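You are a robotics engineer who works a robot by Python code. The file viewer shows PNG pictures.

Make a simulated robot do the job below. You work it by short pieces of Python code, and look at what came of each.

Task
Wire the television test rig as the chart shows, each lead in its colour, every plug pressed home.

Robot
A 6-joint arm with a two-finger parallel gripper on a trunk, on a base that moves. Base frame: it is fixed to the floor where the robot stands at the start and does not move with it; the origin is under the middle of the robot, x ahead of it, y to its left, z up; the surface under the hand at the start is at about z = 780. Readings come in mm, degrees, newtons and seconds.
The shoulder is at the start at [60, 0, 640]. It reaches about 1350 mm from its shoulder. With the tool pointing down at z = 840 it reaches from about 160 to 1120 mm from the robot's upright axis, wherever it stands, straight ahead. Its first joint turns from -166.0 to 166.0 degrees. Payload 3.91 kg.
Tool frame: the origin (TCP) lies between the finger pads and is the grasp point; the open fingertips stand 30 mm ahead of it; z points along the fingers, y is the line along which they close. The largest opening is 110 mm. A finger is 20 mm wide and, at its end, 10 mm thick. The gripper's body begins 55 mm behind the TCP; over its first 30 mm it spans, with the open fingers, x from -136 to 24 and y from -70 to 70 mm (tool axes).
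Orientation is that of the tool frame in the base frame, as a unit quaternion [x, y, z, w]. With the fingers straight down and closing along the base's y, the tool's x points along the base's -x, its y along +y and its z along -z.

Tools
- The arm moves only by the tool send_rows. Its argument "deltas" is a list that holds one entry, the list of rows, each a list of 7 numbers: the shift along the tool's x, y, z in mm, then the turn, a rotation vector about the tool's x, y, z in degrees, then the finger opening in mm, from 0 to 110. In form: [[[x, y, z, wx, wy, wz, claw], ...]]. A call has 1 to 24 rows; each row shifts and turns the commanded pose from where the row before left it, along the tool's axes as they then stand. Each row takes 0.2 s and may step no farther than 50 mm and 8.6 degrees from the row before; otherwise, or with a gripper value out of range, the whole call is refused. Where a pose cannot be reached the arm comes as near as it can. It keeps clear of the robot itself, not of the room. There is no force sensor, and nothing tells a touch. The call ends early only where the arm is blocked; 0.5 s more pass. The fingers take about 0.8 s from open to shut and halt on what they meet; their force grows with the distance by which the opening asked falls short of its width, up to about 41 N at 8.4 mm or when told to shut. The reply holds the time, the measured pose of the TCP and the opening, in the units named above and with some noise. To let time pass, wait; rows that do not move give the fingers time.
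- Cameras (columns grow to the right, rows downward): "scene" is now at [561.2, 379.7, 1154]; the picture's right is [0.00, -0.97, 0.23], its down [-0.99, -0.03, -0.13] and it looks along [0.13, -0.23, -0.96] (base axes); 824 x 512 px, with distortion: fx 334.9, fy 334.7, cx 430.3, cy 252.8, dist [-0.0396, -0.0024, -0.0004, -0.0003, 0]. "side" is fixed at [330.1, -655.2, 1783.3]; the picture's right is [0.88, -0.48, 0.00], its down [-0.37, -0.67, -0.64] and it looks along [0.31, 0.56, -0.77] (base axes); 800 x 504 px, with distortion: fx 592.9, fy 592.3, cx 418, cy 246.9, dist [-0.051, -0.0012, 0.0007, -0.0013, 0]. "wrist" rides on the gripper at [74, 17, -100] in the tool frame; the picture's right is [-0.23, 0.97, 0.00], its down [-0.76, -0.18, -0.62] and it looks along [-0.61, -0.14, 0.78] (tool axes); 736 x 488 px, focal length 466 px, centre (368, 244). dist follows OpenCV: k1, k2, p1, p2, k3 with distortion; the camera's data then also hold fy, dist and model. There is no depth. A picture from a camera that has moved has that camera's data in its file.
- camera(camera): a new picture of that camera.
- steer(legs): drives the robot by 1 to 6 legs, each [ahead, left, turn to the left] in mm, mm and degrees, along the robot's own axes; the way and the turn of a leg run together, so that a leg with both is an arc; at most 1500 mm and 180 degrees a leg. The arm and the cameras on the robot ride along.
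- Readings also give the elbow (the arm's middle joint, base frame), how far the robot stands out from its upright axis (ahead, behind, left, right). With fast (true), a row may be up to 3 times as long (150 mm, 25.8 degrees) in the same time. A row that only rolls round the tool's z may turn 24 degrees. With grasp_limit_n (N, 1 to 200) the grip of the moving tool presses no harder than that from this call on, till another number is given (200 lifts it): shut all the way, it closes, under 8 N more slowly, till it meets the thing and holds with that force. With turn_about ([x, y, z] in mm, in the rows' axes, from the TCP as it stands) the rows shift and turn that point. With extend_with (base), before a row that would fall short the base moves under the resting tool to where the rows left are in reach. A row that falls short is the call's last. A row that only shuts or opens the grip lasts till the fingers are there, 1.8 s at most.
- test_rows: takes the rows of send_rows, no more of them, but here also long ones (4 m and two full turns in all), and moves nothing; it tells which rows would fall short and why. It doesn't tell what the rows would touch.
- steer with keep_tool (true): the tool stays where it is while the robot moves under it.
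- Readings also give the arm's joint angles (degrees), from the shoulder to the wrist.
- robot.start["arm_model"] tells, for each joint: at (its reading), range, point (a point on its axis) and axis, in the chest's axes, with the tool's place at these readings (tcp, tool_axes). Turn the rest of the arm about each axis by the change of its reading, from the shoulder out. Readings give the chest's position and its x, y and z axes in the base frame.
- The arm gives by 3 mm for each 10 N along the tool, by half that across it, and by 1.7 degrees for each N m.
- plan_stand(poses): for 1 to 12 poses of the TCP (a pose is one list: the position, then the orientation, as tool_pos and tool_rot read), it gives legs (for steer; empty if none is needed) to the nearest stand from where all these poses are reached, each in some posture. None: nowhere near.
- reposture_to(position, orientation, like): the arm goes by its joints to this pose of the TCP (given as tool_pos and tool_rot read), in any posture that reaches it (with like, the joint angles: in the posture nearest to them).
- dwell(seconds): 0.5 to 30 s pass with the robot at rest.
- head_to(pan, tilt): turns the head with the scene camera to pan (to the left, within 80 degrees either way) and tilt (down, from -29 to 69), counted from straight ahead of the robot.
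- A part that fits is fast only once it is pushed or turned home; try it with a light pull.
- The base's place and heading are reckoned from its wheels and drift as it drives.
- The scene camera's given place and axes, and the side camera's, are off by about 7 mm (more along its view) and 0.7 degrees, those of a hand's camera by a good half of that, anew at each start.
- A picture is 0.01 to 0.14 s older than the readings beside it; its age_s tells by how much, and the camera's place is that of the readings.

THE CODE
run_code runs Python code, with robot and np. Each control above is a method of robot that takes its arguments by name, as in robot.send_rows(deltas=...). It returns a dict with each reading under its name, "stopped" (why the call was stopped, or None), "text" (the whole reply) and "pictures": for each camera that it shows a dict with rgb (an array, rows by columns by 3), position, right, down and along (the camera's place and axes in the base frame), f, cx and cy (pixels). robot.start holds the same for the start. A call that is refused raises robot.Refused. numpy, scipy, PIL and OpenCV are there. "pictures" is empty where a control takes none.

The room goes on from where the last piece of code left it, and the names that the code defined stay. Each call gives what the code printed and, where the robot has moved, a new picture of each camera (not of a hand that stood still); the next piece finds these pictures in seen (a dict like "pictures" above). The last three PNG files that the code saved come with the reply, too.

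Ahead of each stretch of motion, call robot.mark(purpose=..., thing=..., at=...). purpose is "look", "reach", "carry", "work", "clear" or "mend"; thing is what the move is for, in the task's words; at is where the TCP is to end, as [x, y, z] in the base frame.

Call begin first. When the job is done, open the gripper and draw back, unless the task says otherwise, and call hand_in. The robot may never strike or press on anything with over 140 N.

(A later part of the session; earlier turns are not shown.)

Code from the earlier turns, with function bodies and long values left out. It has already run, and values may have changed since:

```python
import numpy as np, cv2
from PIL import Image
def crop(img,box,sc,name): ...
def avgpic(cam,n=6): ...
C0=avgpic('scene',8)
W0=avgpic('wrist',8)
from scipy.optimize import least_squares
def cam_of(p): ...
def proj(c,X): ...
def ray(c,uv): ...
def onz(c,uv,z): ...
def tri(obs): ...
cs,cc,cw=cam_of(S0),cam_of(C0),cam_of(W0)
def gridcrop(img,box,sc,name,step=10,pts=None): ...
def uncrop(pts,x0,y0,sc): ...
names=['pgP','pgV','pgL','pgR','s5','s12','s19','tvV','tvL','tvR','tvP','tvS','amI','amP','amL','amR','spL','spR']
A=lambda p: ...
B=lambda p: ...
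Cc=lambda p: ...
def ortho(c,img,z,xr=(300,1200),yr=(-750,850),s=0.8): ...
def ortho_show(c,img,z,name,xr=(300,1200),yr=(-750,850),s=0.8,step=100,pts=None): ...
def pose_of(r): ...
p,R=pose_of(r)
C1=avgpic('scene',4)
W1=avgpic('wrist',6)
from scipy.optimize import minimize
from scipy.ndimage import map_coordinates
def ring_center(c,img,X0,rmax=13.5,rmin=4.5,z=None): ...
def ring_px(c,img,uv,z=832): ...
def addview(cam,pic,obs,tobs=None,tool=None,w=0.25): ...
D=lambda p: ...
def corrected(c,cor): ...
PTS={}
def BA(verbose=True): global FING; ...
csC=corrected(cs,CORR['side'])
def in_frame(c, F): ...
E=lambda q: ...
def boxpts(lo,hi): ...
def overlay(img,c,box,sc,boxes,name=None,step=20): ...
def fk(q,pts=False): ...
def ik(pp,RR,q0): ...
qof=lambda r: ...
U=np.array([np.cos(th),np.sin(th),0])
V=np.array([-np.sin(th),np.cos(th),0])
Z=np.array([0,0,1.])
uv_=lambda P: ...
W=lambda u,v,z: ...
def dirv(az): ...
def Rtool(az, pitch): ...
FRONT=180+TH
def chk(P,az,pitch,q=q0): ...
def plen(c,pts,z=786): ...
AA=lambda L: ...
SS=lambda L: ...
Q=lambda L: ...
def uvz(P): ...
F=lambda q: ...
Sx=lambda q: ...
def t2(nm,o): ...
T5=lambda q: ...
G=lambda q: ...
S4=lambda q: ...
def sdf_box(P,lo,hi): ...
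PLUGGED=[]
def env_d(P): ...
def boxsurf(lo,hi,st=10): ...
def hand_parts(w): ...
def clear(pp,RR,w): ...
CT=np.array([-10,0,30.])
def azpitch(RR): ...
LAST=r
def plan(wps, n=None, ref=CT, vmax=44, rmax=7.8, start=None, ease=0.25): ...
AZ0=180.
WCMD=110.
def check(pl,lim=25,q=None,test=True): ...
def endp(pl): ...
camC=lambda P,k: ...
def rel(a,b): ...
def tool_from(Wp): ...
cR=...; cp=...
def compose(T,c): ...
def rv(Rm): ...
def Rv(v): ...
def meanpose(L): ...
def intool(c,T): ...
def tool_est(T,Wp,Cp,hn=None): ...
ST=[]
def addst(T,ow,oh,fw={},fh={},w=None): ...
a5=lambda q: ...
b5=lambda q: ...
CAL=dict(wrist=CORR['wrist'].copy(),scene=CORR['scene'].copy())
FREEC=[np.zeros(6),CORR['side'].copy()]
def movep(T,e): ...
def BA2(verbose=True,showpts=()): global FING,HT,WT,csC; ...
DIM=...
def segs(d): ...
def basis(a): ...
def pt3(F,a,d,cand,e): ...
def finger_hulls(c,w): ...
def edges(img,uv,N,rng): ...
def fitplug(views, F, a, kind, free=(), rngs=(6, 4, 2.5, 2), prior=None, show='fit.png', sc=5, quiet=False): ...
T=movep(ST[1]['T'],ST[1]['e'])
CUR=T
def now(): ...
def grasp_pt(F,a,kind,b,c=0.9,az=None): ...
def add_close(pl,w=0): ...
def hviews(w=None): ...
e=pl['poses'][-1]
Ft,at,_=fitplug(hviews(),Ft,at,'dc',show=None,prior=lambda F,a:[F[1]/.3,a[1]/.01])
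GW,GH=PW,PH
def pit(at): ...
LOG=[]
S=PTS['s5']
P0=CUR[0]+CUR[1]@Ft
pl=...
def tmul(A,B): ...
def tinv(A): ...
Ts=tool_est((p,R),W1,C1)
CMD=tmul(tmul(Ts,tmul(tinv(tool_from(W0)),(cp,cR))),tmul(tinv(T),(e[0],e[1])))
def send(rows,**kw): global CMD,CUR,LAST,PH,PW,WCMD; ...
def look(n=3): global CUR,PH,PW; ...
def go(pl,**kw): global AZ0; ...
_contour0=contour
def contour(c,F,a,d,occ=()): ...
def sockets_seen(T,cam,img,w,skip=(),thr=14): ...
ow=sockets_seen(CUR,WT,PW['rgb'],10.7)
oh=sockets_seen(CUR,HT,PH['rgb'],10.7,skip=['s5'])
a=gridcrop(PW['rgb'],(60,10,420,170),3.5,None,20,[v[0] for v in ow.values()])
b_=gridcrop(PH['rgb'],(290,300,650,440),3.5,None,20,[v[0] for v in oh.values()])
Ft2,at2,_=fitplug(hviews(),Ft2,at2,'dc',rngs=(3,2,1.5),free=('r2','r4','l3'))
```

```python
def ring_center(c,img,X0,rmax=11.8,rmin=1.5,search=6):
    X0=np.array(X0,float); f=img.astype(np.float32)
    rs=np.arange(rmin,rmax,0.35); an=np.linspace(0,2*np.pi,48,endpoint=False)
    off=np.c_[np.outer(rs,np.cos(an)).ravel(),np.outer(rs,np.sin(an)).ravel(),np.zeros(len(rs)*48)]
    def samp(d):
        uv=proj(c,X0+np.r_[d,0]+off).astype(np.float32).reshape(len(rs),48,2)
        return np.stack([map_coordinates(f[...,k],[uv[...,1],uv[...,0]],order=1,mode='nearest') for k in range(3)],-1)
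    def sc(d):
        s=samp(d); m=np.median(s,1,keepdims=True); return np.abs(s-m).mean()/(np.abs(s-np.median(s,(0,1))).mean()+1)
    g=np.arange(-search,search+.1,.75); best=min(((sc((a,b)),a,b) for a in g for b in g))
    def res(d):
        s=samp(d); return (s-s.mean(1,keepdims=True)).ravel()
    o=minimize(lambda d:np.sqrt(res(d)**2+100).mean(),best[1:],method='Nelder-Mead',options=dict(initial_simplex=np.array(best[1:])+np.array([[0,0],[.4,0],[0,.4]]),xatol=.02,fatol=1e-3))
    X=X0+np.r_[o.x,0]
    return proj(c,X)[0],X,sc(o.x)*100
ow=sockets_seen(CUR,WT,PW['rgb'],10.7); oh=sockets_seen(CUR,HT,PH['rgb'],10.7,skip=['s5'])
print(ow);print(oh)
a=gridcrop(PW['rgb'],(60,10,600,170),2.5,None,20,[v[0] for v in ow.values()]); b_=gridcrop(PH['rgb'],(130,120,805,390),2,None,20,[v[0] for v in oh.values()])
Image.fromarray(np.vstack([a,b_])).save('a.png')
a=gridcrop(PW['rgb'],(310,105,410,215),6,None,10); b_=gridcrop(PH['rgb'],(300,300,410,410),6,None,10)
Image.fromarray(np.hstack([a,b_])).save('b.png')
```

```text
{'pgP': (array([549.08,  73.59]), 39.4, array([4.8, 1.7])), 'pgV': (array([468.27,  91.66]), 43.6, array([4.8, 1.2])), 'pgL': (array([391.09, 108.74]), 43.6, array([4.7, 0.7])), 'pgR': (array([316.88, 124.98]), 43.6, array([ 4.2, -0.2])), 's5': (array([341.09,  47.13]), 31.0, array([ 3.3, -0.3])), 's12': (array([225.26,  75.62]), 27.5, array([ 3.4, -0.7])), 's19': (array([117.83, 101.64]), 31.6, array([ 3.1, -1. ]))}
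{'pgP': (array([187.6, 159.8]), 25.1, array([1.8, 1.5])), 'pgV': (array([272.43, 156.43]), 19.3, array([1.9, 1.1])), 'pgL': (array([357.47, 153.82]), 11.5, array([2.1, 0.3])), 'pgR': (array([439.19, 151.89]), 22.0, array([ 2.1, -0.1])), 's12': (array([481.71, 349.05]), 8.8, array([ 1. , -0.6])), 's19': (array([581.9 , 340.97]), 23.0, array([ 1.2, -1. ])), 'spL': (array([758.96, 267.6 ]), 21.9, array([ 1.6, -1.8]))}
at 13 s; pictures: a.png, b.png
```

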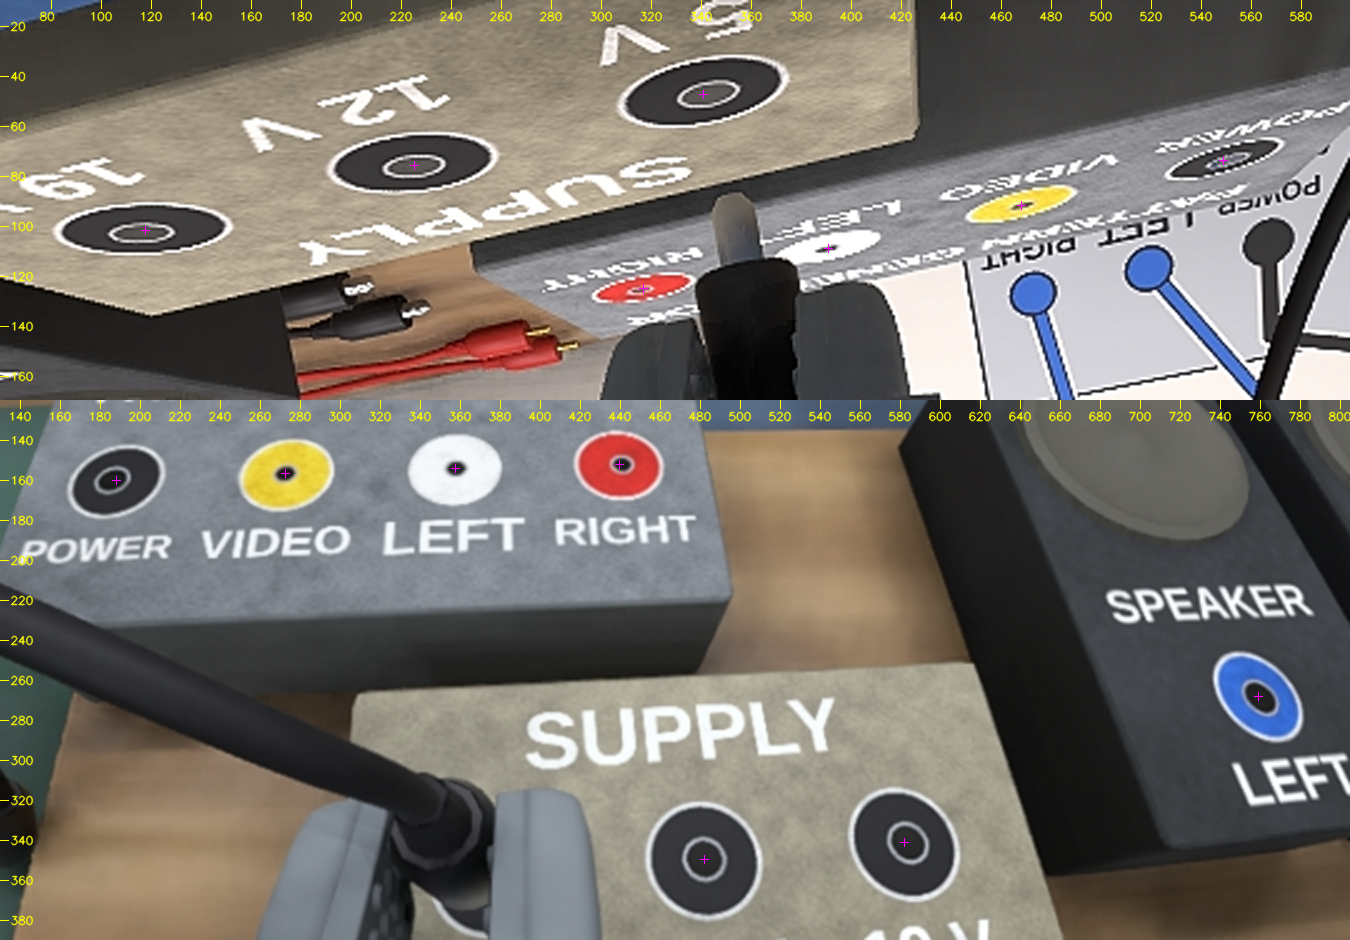

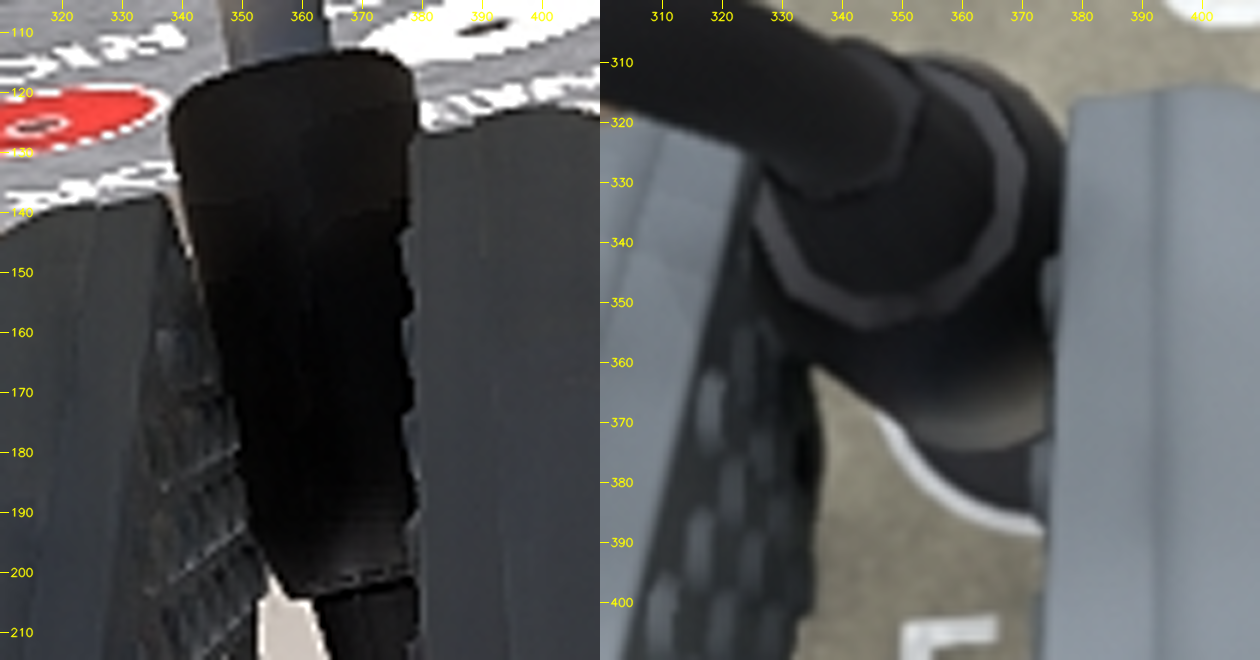

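```python
addst(CUR,{k:v[0] for k,v in ow.items() if k!='pgL'},{k:v[0] for k,v in oh.items()},{(1,-1):(337.4,136.6),(1,1):(378.4,126.8)},{(-1,1):(325.4,324.9),(-1,-1):(378.3,316.3),(1,1):(336.9,375.4)},10.7)
ST[-1]['sig']=.3
BA2(showpts=['k1','k2','s5','s12','tvV','amR'])
CUR=movep(ST[-1]['T'],ST[-1]['e'])
ymid=lambda F,a:[F[1]/.4,a[1]/.015]
Ft,at,_=fitplug(hviews(),Ft2,at2,'dc',rngs=(3,2,1.5),prior=ymid,show=None)
Fg,ag,_=fitplug([(WT,GW['rgb'],finger_hulls(WT,10.7)),(HT,GH['rgb'],finger_hulls(HT,10.7))],Ft,at,'dc',rngs=(3,2,1.5),prior=ymid,show=None)
print(pit(at),pit(ag))
def status(n,kind):
    Fw=CUR[0]+CUR[1]@Ft; aw=CUR[1]@at; tip=Fw+aw*DIM[kind]['lp']
    print('tip-socket uvz',uv_(tip-PTS[n]),'face',uv_(Fw-PTS[n]),'lean deg',np.degrees(uv_(aw)[:2]))
status('s5','dc')
```

```text
wrist [ 1.82  4.73  6.6   0.08 -0.41  0.1 ] [0.24 0.42 0.43 0.13 0.08 0.08]
head [ 3.73 -4.28 -3.35 -0.1   0.01  0.35] [0.19 0.3  0.37 0.14 0.09 0.08]
side [ 1.01  0.39 -6.45  0.    0.09  0.23]
fing [ 9.52  0.76 29.79] plane 835.52 [-0.46  0.61] 0.71 cost 54.0
C0 0.1 b2 0.4
S 0.18 k1 0.7
st 0 [-0.51  0.03  0.15 -0.07 -0.04  0.02]
(0, 'wrist') 0.14 k1 0.4
0 wrist fing [ 1.   0.1  0.  -1.6 -0.4 -0.6 -0.9 -0.3]
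(0, 'scene') 0.24 b1 0.6
0 scene fing [-0.8 -0.7 -1.3  0.6 -0.1 -0.1 -0.   0.3]
st 1 [ 0.87  0.42  0.97 -0.02  0.04  0.07]
(1, 'wrist') 0.5 k1 0.9
1 wrist fing [ 0.2 -0.1  0.2 -0.7 -0.1 -0.1]
(1, 'scene') 0.42 tvL 1.1
1 scene fing [-1.4  0.3 -0.9  2.   1.8  1.1]
st 2 [-0.17 -0.2  -0.82 -0.07  0.04 -0.05]
(2, 'wrist') 0.15 pgR 0.3
2 wrist fing [ 0.2  0.  -0.4  0.9]
(2, 'scene') 0.13 s19 0.3
2 scene fing [ 1.4 -5.4  0.1 -0.1  1.5 -1.4]
k1 [504.99 402.7  786.93]
k2 [508.69 364.68 786.17]
s5 [595.19 166.02 835.57]
s12 [603.19 128.47 835.56]
tvV [487.88 228.78 835.67]
amR [ 563.46 -125.18  835.42]
fit F [10.04 -0.06 37.69] axis [ 0.83 -0.    0.56] n [60, 59] med res px 0.28 {}
fit F [ 9.82 -0.22 38.25] axis [ 0.81 -0.01  0.58] n [59, 63] med res px 0.31 {}
-56.30339101218504 -54.52235154471285
tip-socket uvz [-1.97  1.05 13.47] face [-1.66  1.1  23.06] lean deg [-1.86 -0.31]
at 13 s; pictures: none, as the robot has not moved
```

```python
del ST[2]['fing']['scene'][(-1,1)]
BA2(verbose=False); CUR=movep(ST[-1]['T'],ST[-1]['e'])
Ft,at,_=fitplug(hviews(),Ft,at,'dc',rngs=(2,1.5),prior=lambda F,a:[F[1]/.4,a[1]/.015,(pit(a)+55)/.4],show=None); status('s5','dc')
def localize(skip=(),skiph=(),verbose=True):
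    global CUR,OBS
    w=LAST['width']; T0=CUR
    ow=sockets_seen(T0,WT,PW['rgb'],w,skip=skip); oh=sockets_seen(T0,HT,PH['rgb'],w,skip=tuple(skip)+tuple(skiph))
    ow={k:v[0] for k,v in ow.items() if v[1]<55}; oh={k:v[0] for k,v in oh.items() if v[1]<40}
    def res(e,det=False):
        T=movep(T0,e); o=[e/np.array([1.2,1.2,1.2,.2,.2,.2])]; dd={}
        for tag,cam,ob in(('w',WT,ow),('h',HT,oh)):
            for n,uv in ob.items(): r=proj(compose(T,cam),PTS[n])[0]-uv; o.append(r/.35); dd[tag+':'+n]=round(float(np.linalg.norm(r)),1)
        return dd if det else np.concatenate(o)
    o=least_squares(res,np.zeros(6),loss='soft_l1'); o=least_squares(res,o.x,loss='cauchy',f_scale=2); CUR=movep(T0,o.x); dd=res(o.x,True)
    OBS=(T0,{k:v for k,v in ow.items() if dd['w:'+k]<1.2},{k:v for k,v in oh.items() if dd['h:'+k]<1.2})
    if verbose: print('loc',o.x,dd)
def align_plan(n,kind,h,az,nrows=3,w=0):
    # plug upright with its tip h above the socket
    Rm=Rtool(az,pit(at)); pt=PTS[n]+Z*(DIM[kind]['lp']+h)
    return plan([(pt,az,pit(at),w)],ref=Ft,n=nrows)
pl=align_plan('s5','dc',2.5,FRONT); check(pl,test=False)
robot.mark(purpose="carry",thing="black lead to the supply's 5 V socket",at=endp(pl))
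go(pl); localize(skip=['s5']); status('s5','dc')
gridcrop(PW['rgb'],(270,40,440,160),6,'a.png',20,proj(compose(CUR,WT),[PTS['s5'],CUR[0]+CUR[1]@(Ft+at*9.6)]))
```

```text
wrist [ 1.81  4.63  6.71  0.06 -0.4   0.09] [0.24 0.42 0.43 0.13 0.09 0.08]
head [ 3.63 -4.18 -3.29 -0.08  0.04  0.33] [0.19 0.3  0.37 0.14 0.09 0.08]
side [ 0.9   0.16 -5.48  0.    0.08  0.22]
fing [ 9.53  0.7  29.81] plane 835.65 [-0.34  0.53] 0.71 cost 39.8
fit F [10.04 -0.03 37.65] axis [ 0.83 -0.    0.56] n [59, 60] med res px 0.3 {}
tip-socket uvz [-1.94  1.04 13.45] face [-1.65  1.1  23.05] lean deg [-1.78 -0.37]
rows 3 max step 5.2 0.8 qmin [-20. -18. 136. -55.   8.  46.] qmax [-20. -17. 137. -42.  10.  60.] dq [0. 0. 1. 8. 1. 8.] OK
  near: {('finger', 'su'): (np.float64(16.6), 2)}
t 14.2 pos [569.89 160.2  878.56] err [-0.12 -0.59  1.49] vs cmd [-1.55 -2.27  2.25] rot err [ 0.5  -0.09  0.21] w 10.7 q [-19.8 -17.9 137.  -52.7   7.6  57. ]
loc [-0.44  0.23 -0.22 -0.06  0.11 -0.04] {'w:s12': 0.2, 'w:s19': 0.3, 'h:pgP': 0.0, 'h:pgV': 0.1, 'h:pgL': 0.1, 'h:pgR': 0.0, 'h:s12': 0.1, 'h:s19': 0.2, 'h:spL': 0.1}
tip-socket uvz [-0.57  0.09  3.8 ] face [-0.59  0.06 13.4 ] lean deg [0.08 0.2 ]
at 14 s; pictures: scene, wrist, side, a.png
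```

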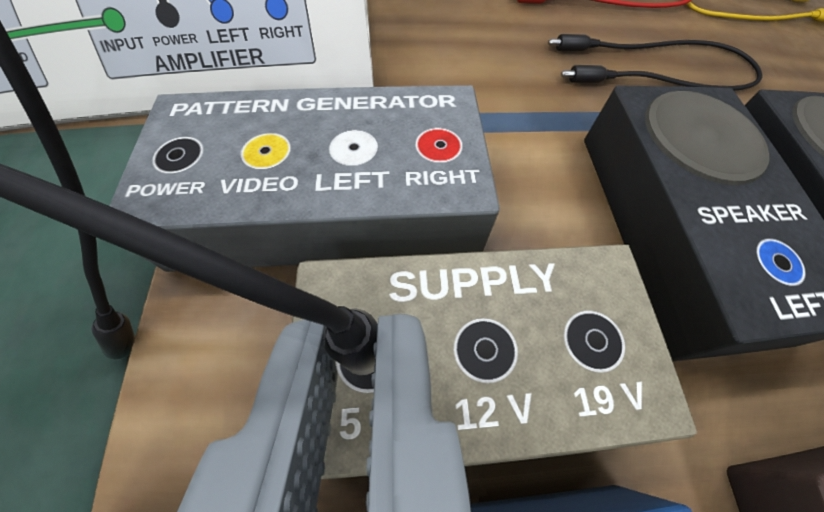

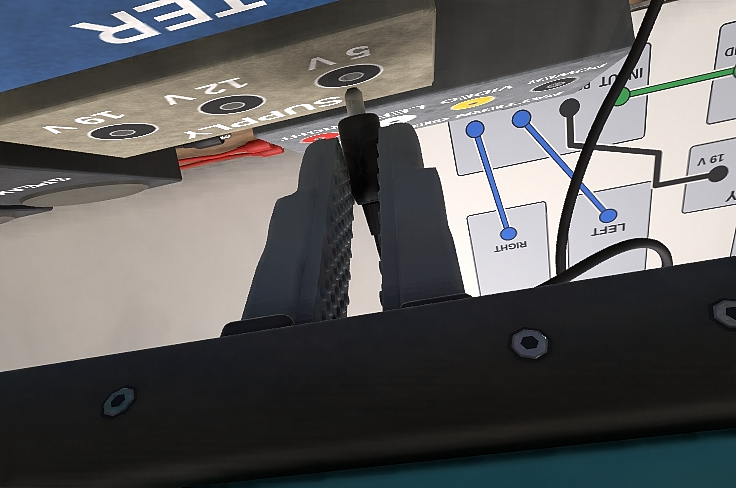

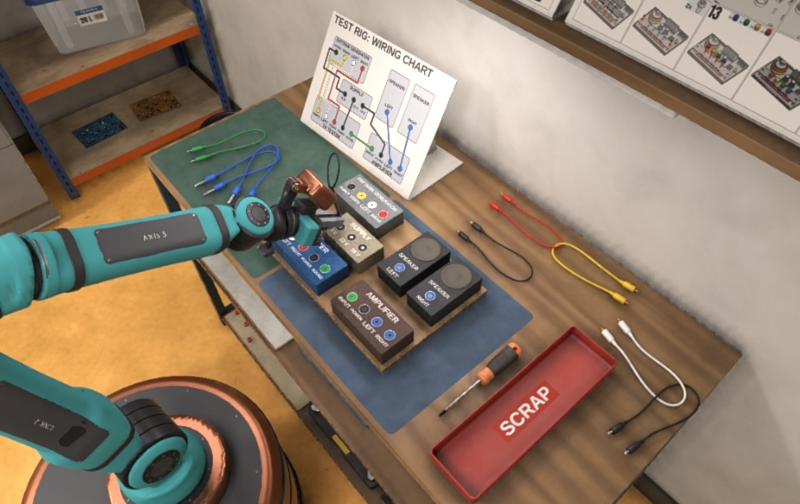

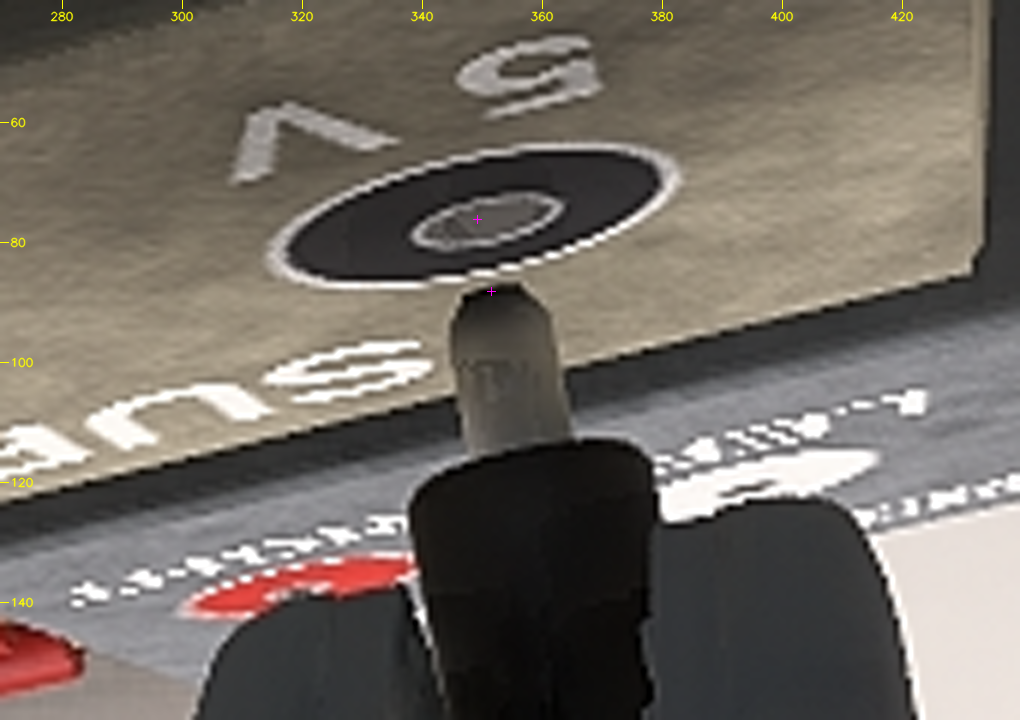

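```python
def hole_off(T,cam,img,n,dz=0.3):
    c=compose(T,cam); rm={'P':4.6,'5':4.6,'2':4.6,'9':4.6}.get(n[-1],5. if n in('amL','amR','spL','spR') else 3.4)
    _,Xo,s0=ring_center(c,img,PTS[n],rmax=11.8,rmin=7,search=0.75)
    _,Xi,s1=ring_center(c,img,PTS[n]+dz*Z,rmax=rm,rmin=.5,search=1.5)
    return uv_(Xi-Xo)[:2],round(s1)
T2=movep(ST[2]['T'],ST[2]['e'])
for n in ['pgP','pgV','pgL','pgR','s12','s19','spL']: print(n,hole_off(CUR,HT,PH['rgb'],n))
for n in ['s5','s12','s19']: print('w',n,hole_off(CUR,WT,PW['rgb'],n))
T0_=movep(ST[0]['T'],ST[0]['e'])
for n in ['tvV','tvL','tvR','tvP','tvS','pgP','pgV','pgL','pgR','spR']: print('w0',n,hole_off(T0_,WT,W1['rgb'],n))
cC0=corrected(corrected(cc,CAL['scene']),FREEC[0])
for n in ['amI','amP','amL','amR','spL','spR','tvV','tvS']: print('c0',n,hole_off((np.zeros(3),np.eye(3)),cC0,C0['rgb'],n))
```

```text
pgP (array([-0.11,  0.7 ]), 14)
pgV (array([-0.18,  0.19]), 6)
pgL (array([-0.1 , -0.23]), 5)
pgR (array([-0.15, -0.71]), 8)
s12 (array([-0.03,  0.01]), 13)
s19 (array([-0.08, -0.59]), 13)
spL (array([-0.58,  0.06]), 9)
w s5 (array([-0.15,  0.67]), 50)
w s12 (array([-0.18,  0.08]), 42)
w s19 (array([-0.18, -0.57]), 47)
w0 tvV (array([-0.08,  0.81]), 11)
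w0 tvL (array([-0.05,  0.39]), 9)
w0 tvR (array([-0.08,  0.04]), 19)
w0 tvP (array([-0.07, -0.4 ]), 22)
w0 tvS (array([-0.08, -0.71]), 17)
w0 pgP (array([-0.28,  0.85]), 22)
w0 pgV (array([0.04, 0.19]), 16)
w0 pgL (array([-0.12, -0.25]), 12)
w0 pgR (array([ 0.1 , -0.71]), 25)
w0 spR (array([-0.64, -0.04]), 17)
c0 amI (array([0.04, 0.92]), 10)
c0 amP (array([-0.03,  0.21]), 19)
c0 amL (array([-0.17, -0.17]), 9)
c0 amR (array([-0.17, -0.93]), 11)
c0 spL (array([-0.53, -0.25]), 12)
c0 spR (array([-0.52, -0.24]), 11)
c0 tvV (array([-0.02,  0.9 ]), 6)
c0 tvS (array([ 0.15, -0.55]), 11)
at 14 s; pictures: none, as the robot has not moved
```

```python
HOFF=dict(pgP=(-.1,.75),pgV=(-.1,.23),pgL=(-.1,-.23),pgR=(-.1,-.72),s5=(-.05,.62),s12=(-.05,0),s19=(-.05,-.6),tvV=(-.05,.8),tvL=(-.05,.4),tvR=(-.05,0),tvP=(-.05,-.4),tvS=(-.05,-.76),amI=(-.05,.78),amP=(-.05,.25),amL=(-.05,-.25),amR=(-.05,-.78),spL=(-.57,0),spR=(-.57,0))
HOLE=lambda n:PTS[n]+W(*HOFF[n],0)
def status(n,kind):
    Fw=CUR[0]+CUR[1]@Ft; aw=CUR[1]@at; tip=Fw+aw*DIM[kind]['lp']
    print('tip-hole uvz',uv_(tip-HOLE(n)),'face',uv_(Fw-HOLE(n)),'lean deg',np.degrees(uv_(aw)[:2]))
    return tip-HOLE(n)
def wrow(dw,w): return [float(v) for v in np.r_[CUR[1].T@np.array(dw,float),0,0,0,w]]
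er=status('s5','dc')
rows=[wrow([-er[0],-er[1],-1.5],0),wrow([0,0,-3.5],0),wrow([0,0,-3.5],0)]
robot.mark(purpose="work",thing="press the black plug into the 5 V socket",at=[float(v) for v in CUR[0]-14*Z])
send(rows); look(); print(CUR[0]-CMD[0]); localize(skip=['s5']); status('s5','dc')
gridcrop(PW['rgb'],(270,40,440,160),5,'a.png',20)
```

```text
tip-hole uvz [-0.52 -0.53  3.8 ] face [-0.54 -0.56 13.4 ] lean deg [0.08 0.2 ]
[-1.94 -2.73  4.8 ]
loc [ 0.29  0.52 -0.59 -0.12  0.12  0.02] {'w:s12': 0.0, 'w:s19': 0.1, 'h:pgP': 0.1, 'h:pgV': 0.2, 'h:pgL': 0.1, 'h:pgR': 0.1, 'h:s12': 0.1, 'h:s19': 0.3}
tip-hole uvz [ 0.49 -0.17 -2.4 ] face [ 0.43 -0.22  7.2 ] lean deg [0.35 0.3 ]
at 15 s; pictures: scene, wrist, side, a.png
```

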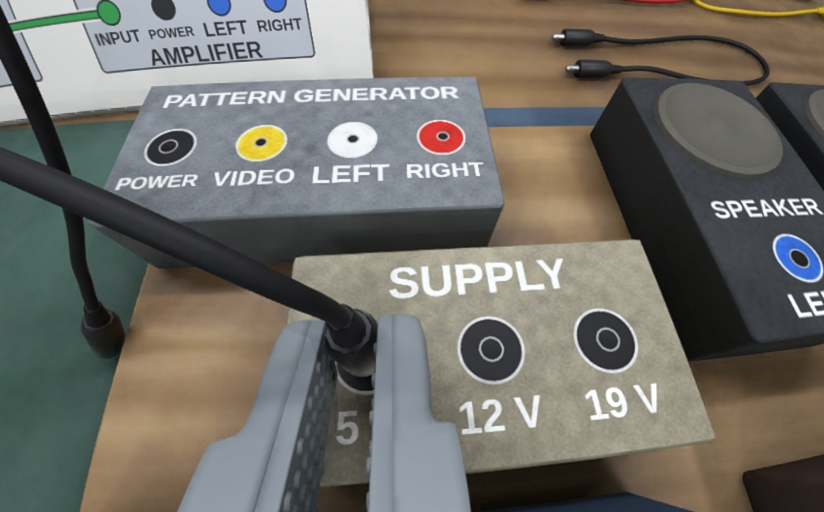

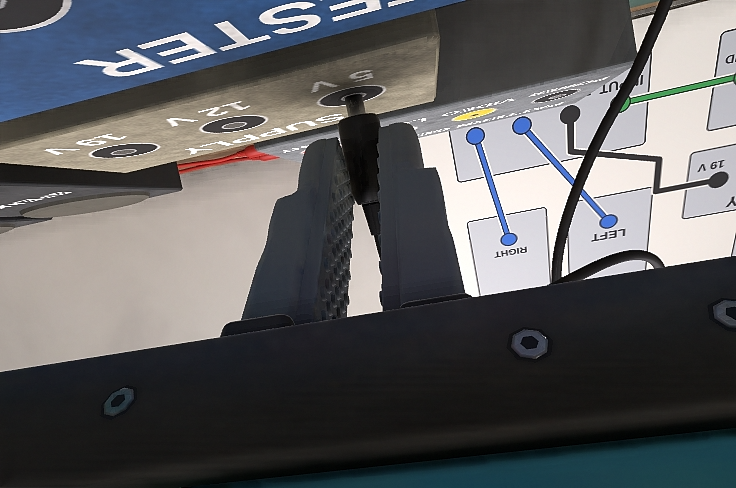

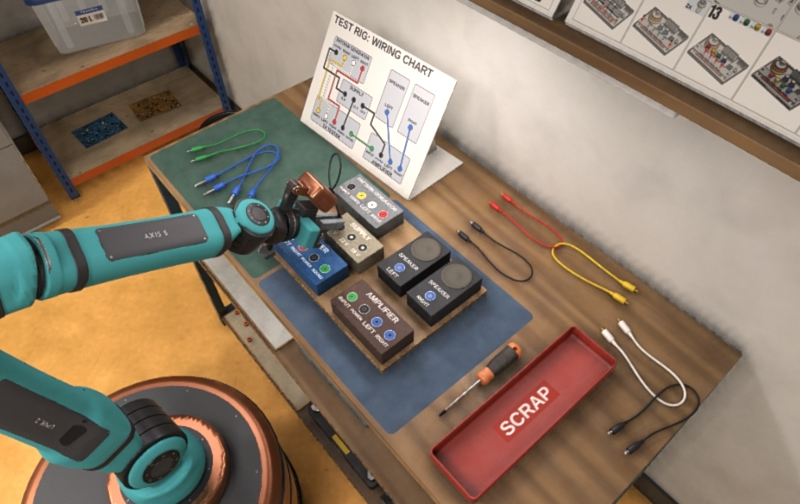

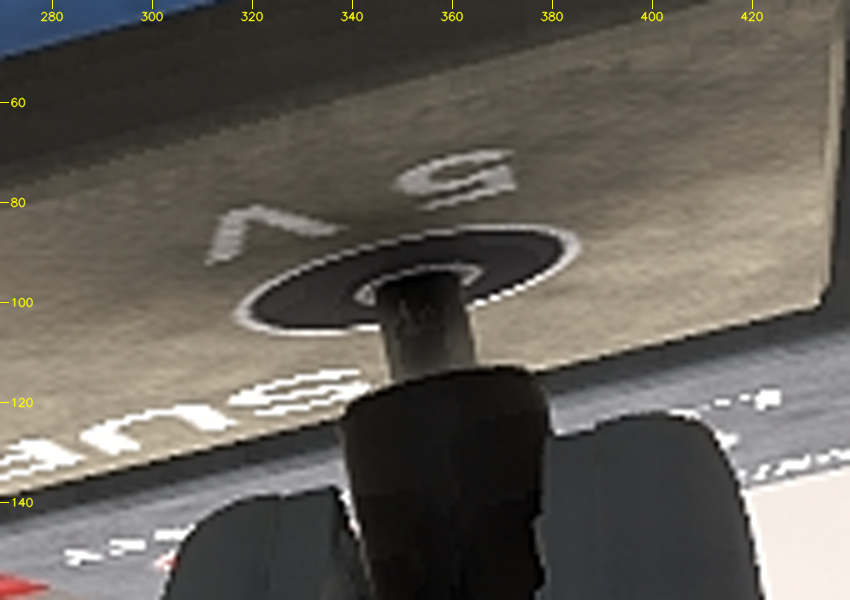

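```python
send([wrow([0,0,-3.5],0),wrow([0,0,-3.5],0),wrow([0,0,-2.5],0)]); look(); print(CUR[0]-CMD[0]); localize(skip=['s5']); status('s5','dc')
gridcrop(PW['rgb'],(270,60,440,180),5,'a.png',20)
```

```text
[-1.77 -2.1   6.63]
loc [-0.19 -0.01 -0.24  0.02 -0.   -0.04] {'h:pgP': 0.0, 'h:pgV': 0.1, 'h:pgL': 0.1, 'h:pgR': 0.1, 'h:s12': 0.0, 'h:s19': 0.0}
tip-hole uvz [ 0.48 -0.18 -9.51] face [ 0.35 -0.21  0.09] lean deg [0.81 0.22]
at 17 s; pictures: scene, wrist, side, a.png
```

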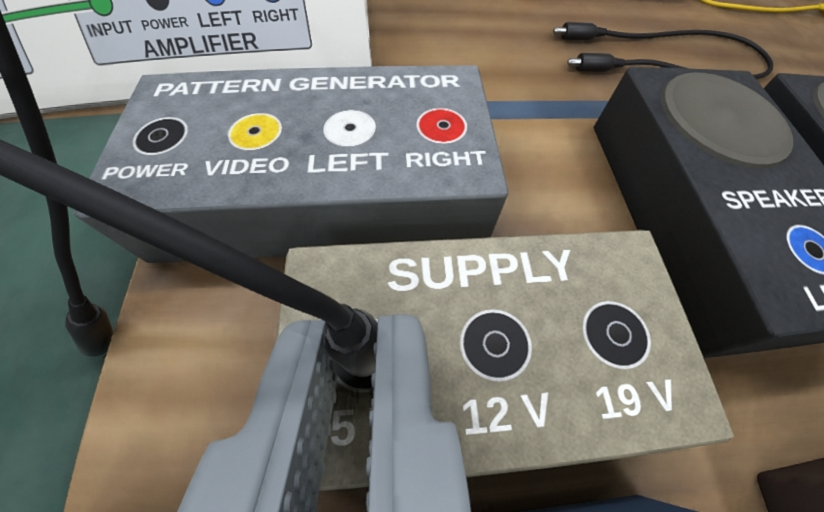

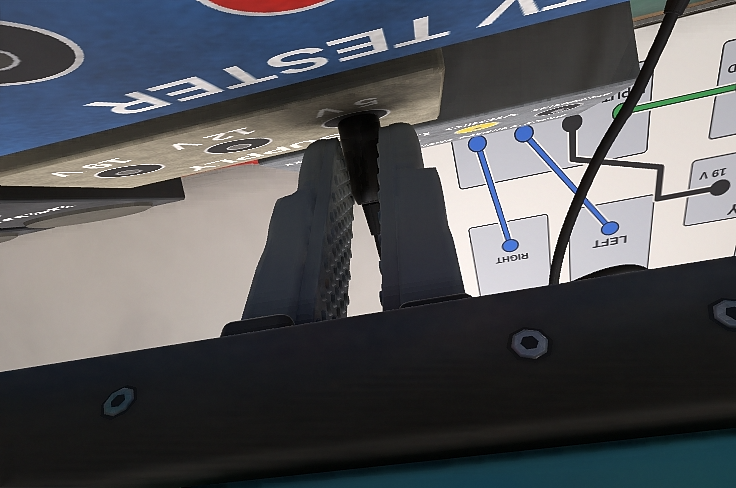

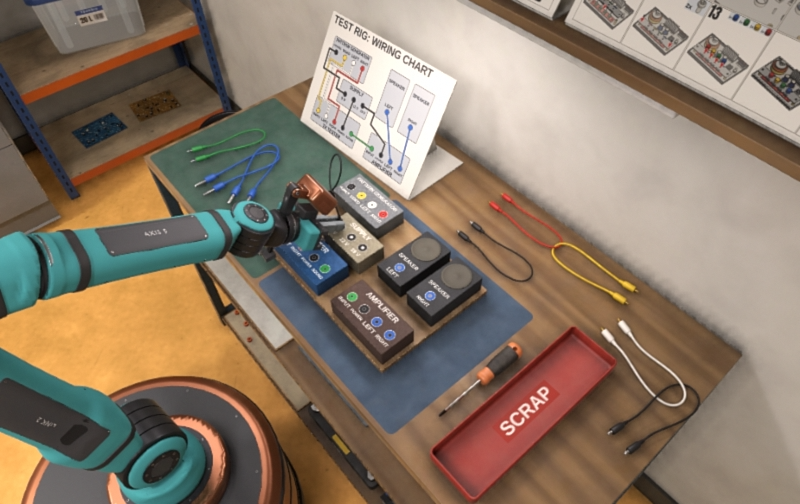

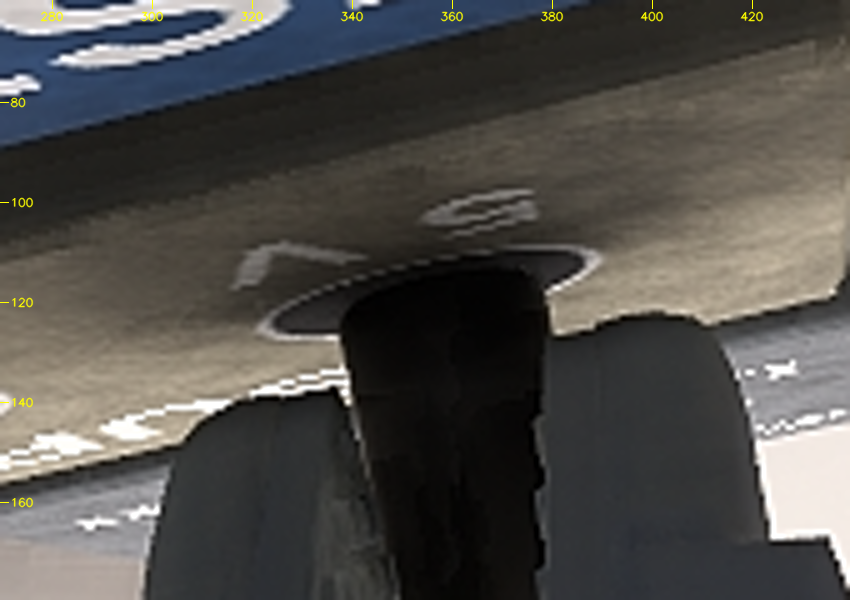

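```python
send([wrow([0,0,-2],0)]); look(); print(CUR[0]-CMD[0]); localize(skip=['s5'],verbose=False); status('s5','dc')
robot.mark(purpose="work",thing="light pull on the black plug in the 5 V socket",at=[float(v) for v in CUR[0]])
send([wrow([0,0,4],0),wrow([0,0,3.8],0)]); look(); print(CUR[0]-CMD[0]); localize(skip=['s5'],verbose=False); status('s5','dc')
F_,a_,_=fitplug(hviews(),Ft,at,'dc',rngs=(2,1.5),show=None)
```

```text
[-1.97 -2.76  8.46]
tip-hole uvz [ 0.5  -0.18 -9.53] face [ 0.33 -0.22  0.06] lean deg [1.02 0.22]
[-1.15 -2.38  0.95]
tip-hole uvz [ 0.42 -0.15 -9.43] face [ 0.4  -0.15  0.17] lean deg [0.09 0.  ]
fit F [10.32  0.07 37.24] axis [0.85 0.   0.53] n [60, 59] med res px 0.31 {}
at 18 s; pictures: scene, wrist, side
```

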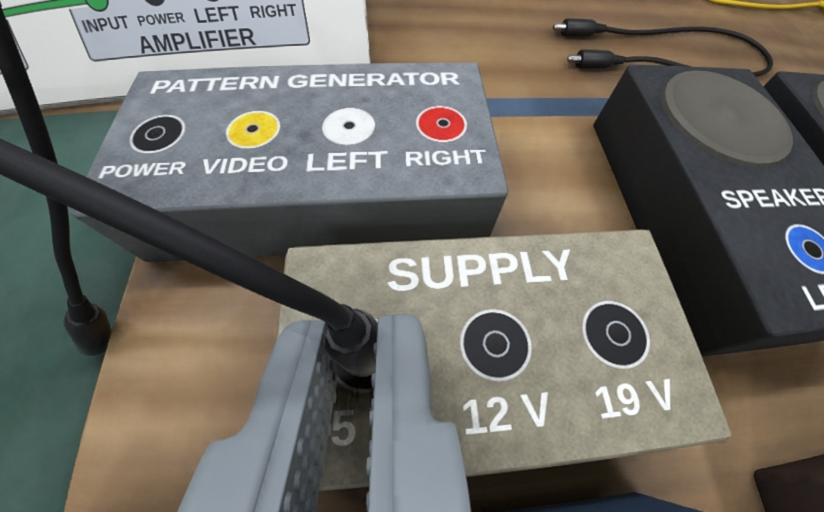

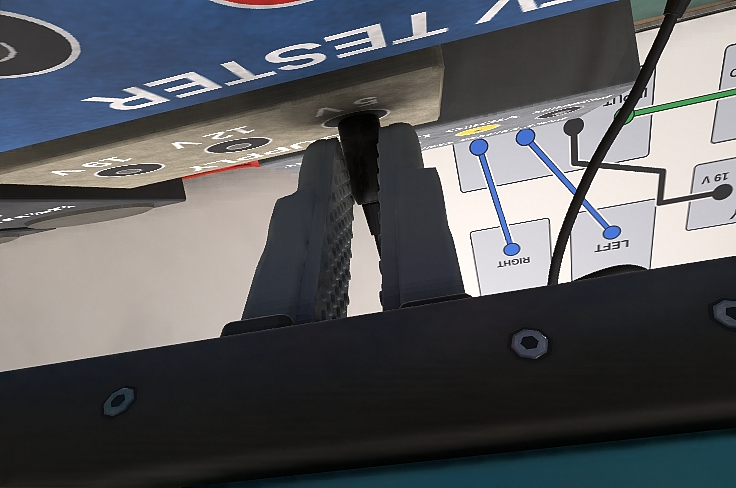

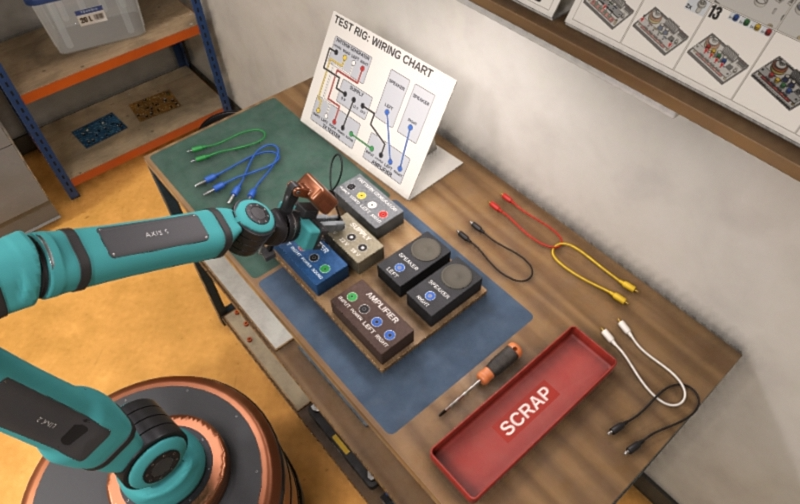

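```python
send([wrow([0,0,1.3],0)]); look(); print(CUR[0]-CMD[0]); localize(skip=['s5'],verbose=False); er=status('s5','dc')
if er[2]+9.6<0.6:
    PLUGGED.append('s5'); HW,HH,HTt=PW,PH,CUR
    P0=CUR[0]+CUR[1]@CT; a0,p0_=azpitch(CUR[1])
    pl=plan([(P0-45*U+45*Z,FRONT,-50,30),(P0-70*U+110*Z-20*V,FRONT,-42,34)],n=7)
    pl['rows'].insert(0,[0,0,0,0,0,0,24]); pl['poses'].insert(0,(CUR[0],CUR[1],24))
    for rw in pl['rows']: rw[6]=max(rw[6],24)
    pl['poses']=[(a,b,max(w,24)) for a,b,w in pl['poses']]
    check(pl,test=False)
    robot.mark(purpose="clear",thing="black plug in the 5 V socket",at=endp(pl))
    go(pl)
```

```text
[-1.15 -2.34 -0.33]
tip-hole uvz [ 0.42 -0.17 -9.49] face [ 0.41 -0.16  0.11] lean deg [ 0.09 -0.06]
rows 8 max step 26.7 2.9 qmin [-21. -26. 127. -66.   7.   9.] qmax [-18. -17. 138.  -6.  37.  71.] dq [ 1.  2.  3. 20.  6. 19.] OK
  near: {('finger', 'plug_s5'): (np.float64(2.7), 1), ('finger', 'su'): (np.float64(4.5), 0), ('wcam', 'tv'): (np.float64(19.3), 0)}
t 21.0 pos [509.37 127.85 983.29] err [0.44 0.22 0.95] vs cmd [-1.19 -1.67  0.6 ] rot err [ 0.26 -0.1   0.08] w 33.8 q [-17.4 -26.  126.8  -5.6  37.2   8.4]
at 21 s; pictures: scene, wrist, side
```

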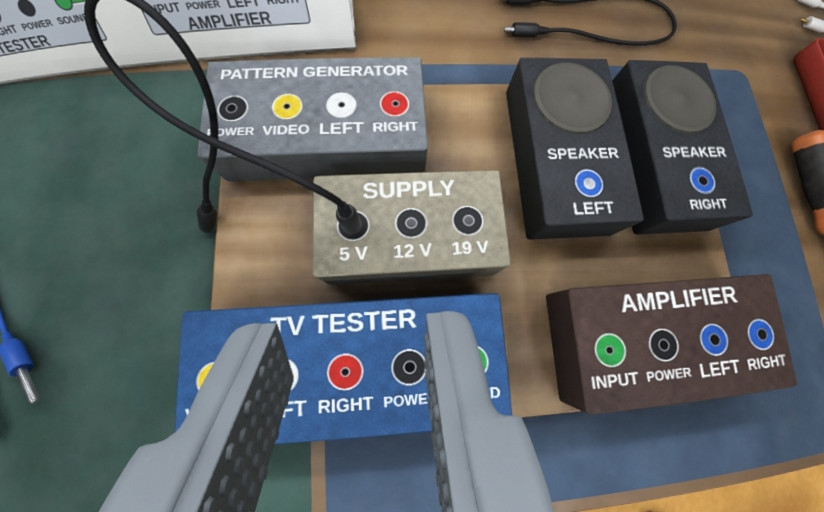

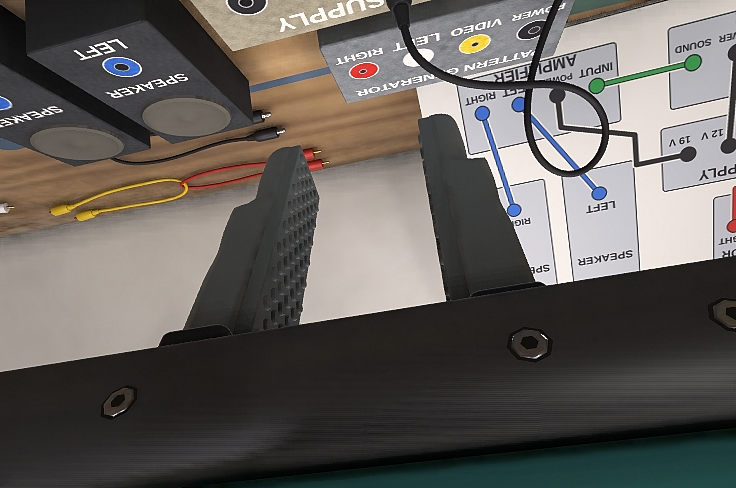

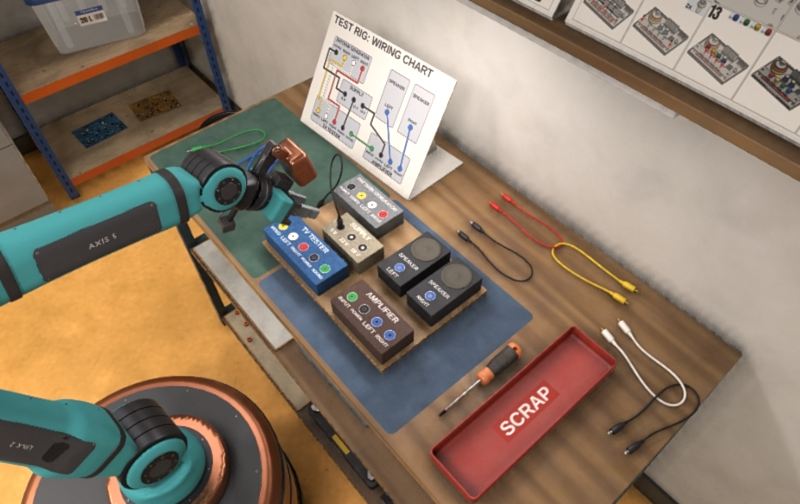

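```python
localize(skip=['pgP']); addst(OBS[0],OBS[1],OBS[2],w=33.8); ST[-1]['sig']=.25
BA2(verbose=False); CUR=movep(ST[-1]['T'],ST[-1]['e'])
PS=avgpic('side',6)
overlay(PS['rgb'],csC,(195,125,385,260),6,[CUR[0]+boxpts((30,-3,-130),(96,40,-88))@CUR[1].T],'a.png',10)
gridcrop(PH['rgb'],(70,0,390,260),3.5,'b.png',20)
gridcrop(PW['rgb'],(370,0,640,190),3.5,'c.png',20)
```

```text
loc [-0.47 -0.27  0.07 -0.04 -0.06 -0.01] {'w:pgV': 0.3, 'w:pgR': 0.1, 'w:spL': 0.5, 'h:pgV': 0.1, 'h:pgL': 0.1, 'h:pgR': 0.0, 'h:s12': 0.1, 'h:s19': 0.1, 'h:tvR': 0.3, 'h:amI': 0.2, 'h:amP': 0.1, 'h:amL': 0.1, 'h:amR': 0.2, 'h:spL': 0.3, 'h:spR': 0.1}
wrist [ 1.8   4.68  6.7   0.07 -0.39  0.07] [0.24 0.39 0.42 0.12 0.08 0.08]
head [ 3.64 -4.12 -3.25 -0.06  0.03  0.33] [0.18 0.28 0.37 0.13 0.08 0.07]
side [ 0.86  0.11 -5.33  0.    0.09  0.2 ]
fing [ 9.52  0.69 29.79] plane 835.58 [-0.42  0.58] 0.63 cost 41.7
at 21 s; pictures: a.png, b.png, c.png
```

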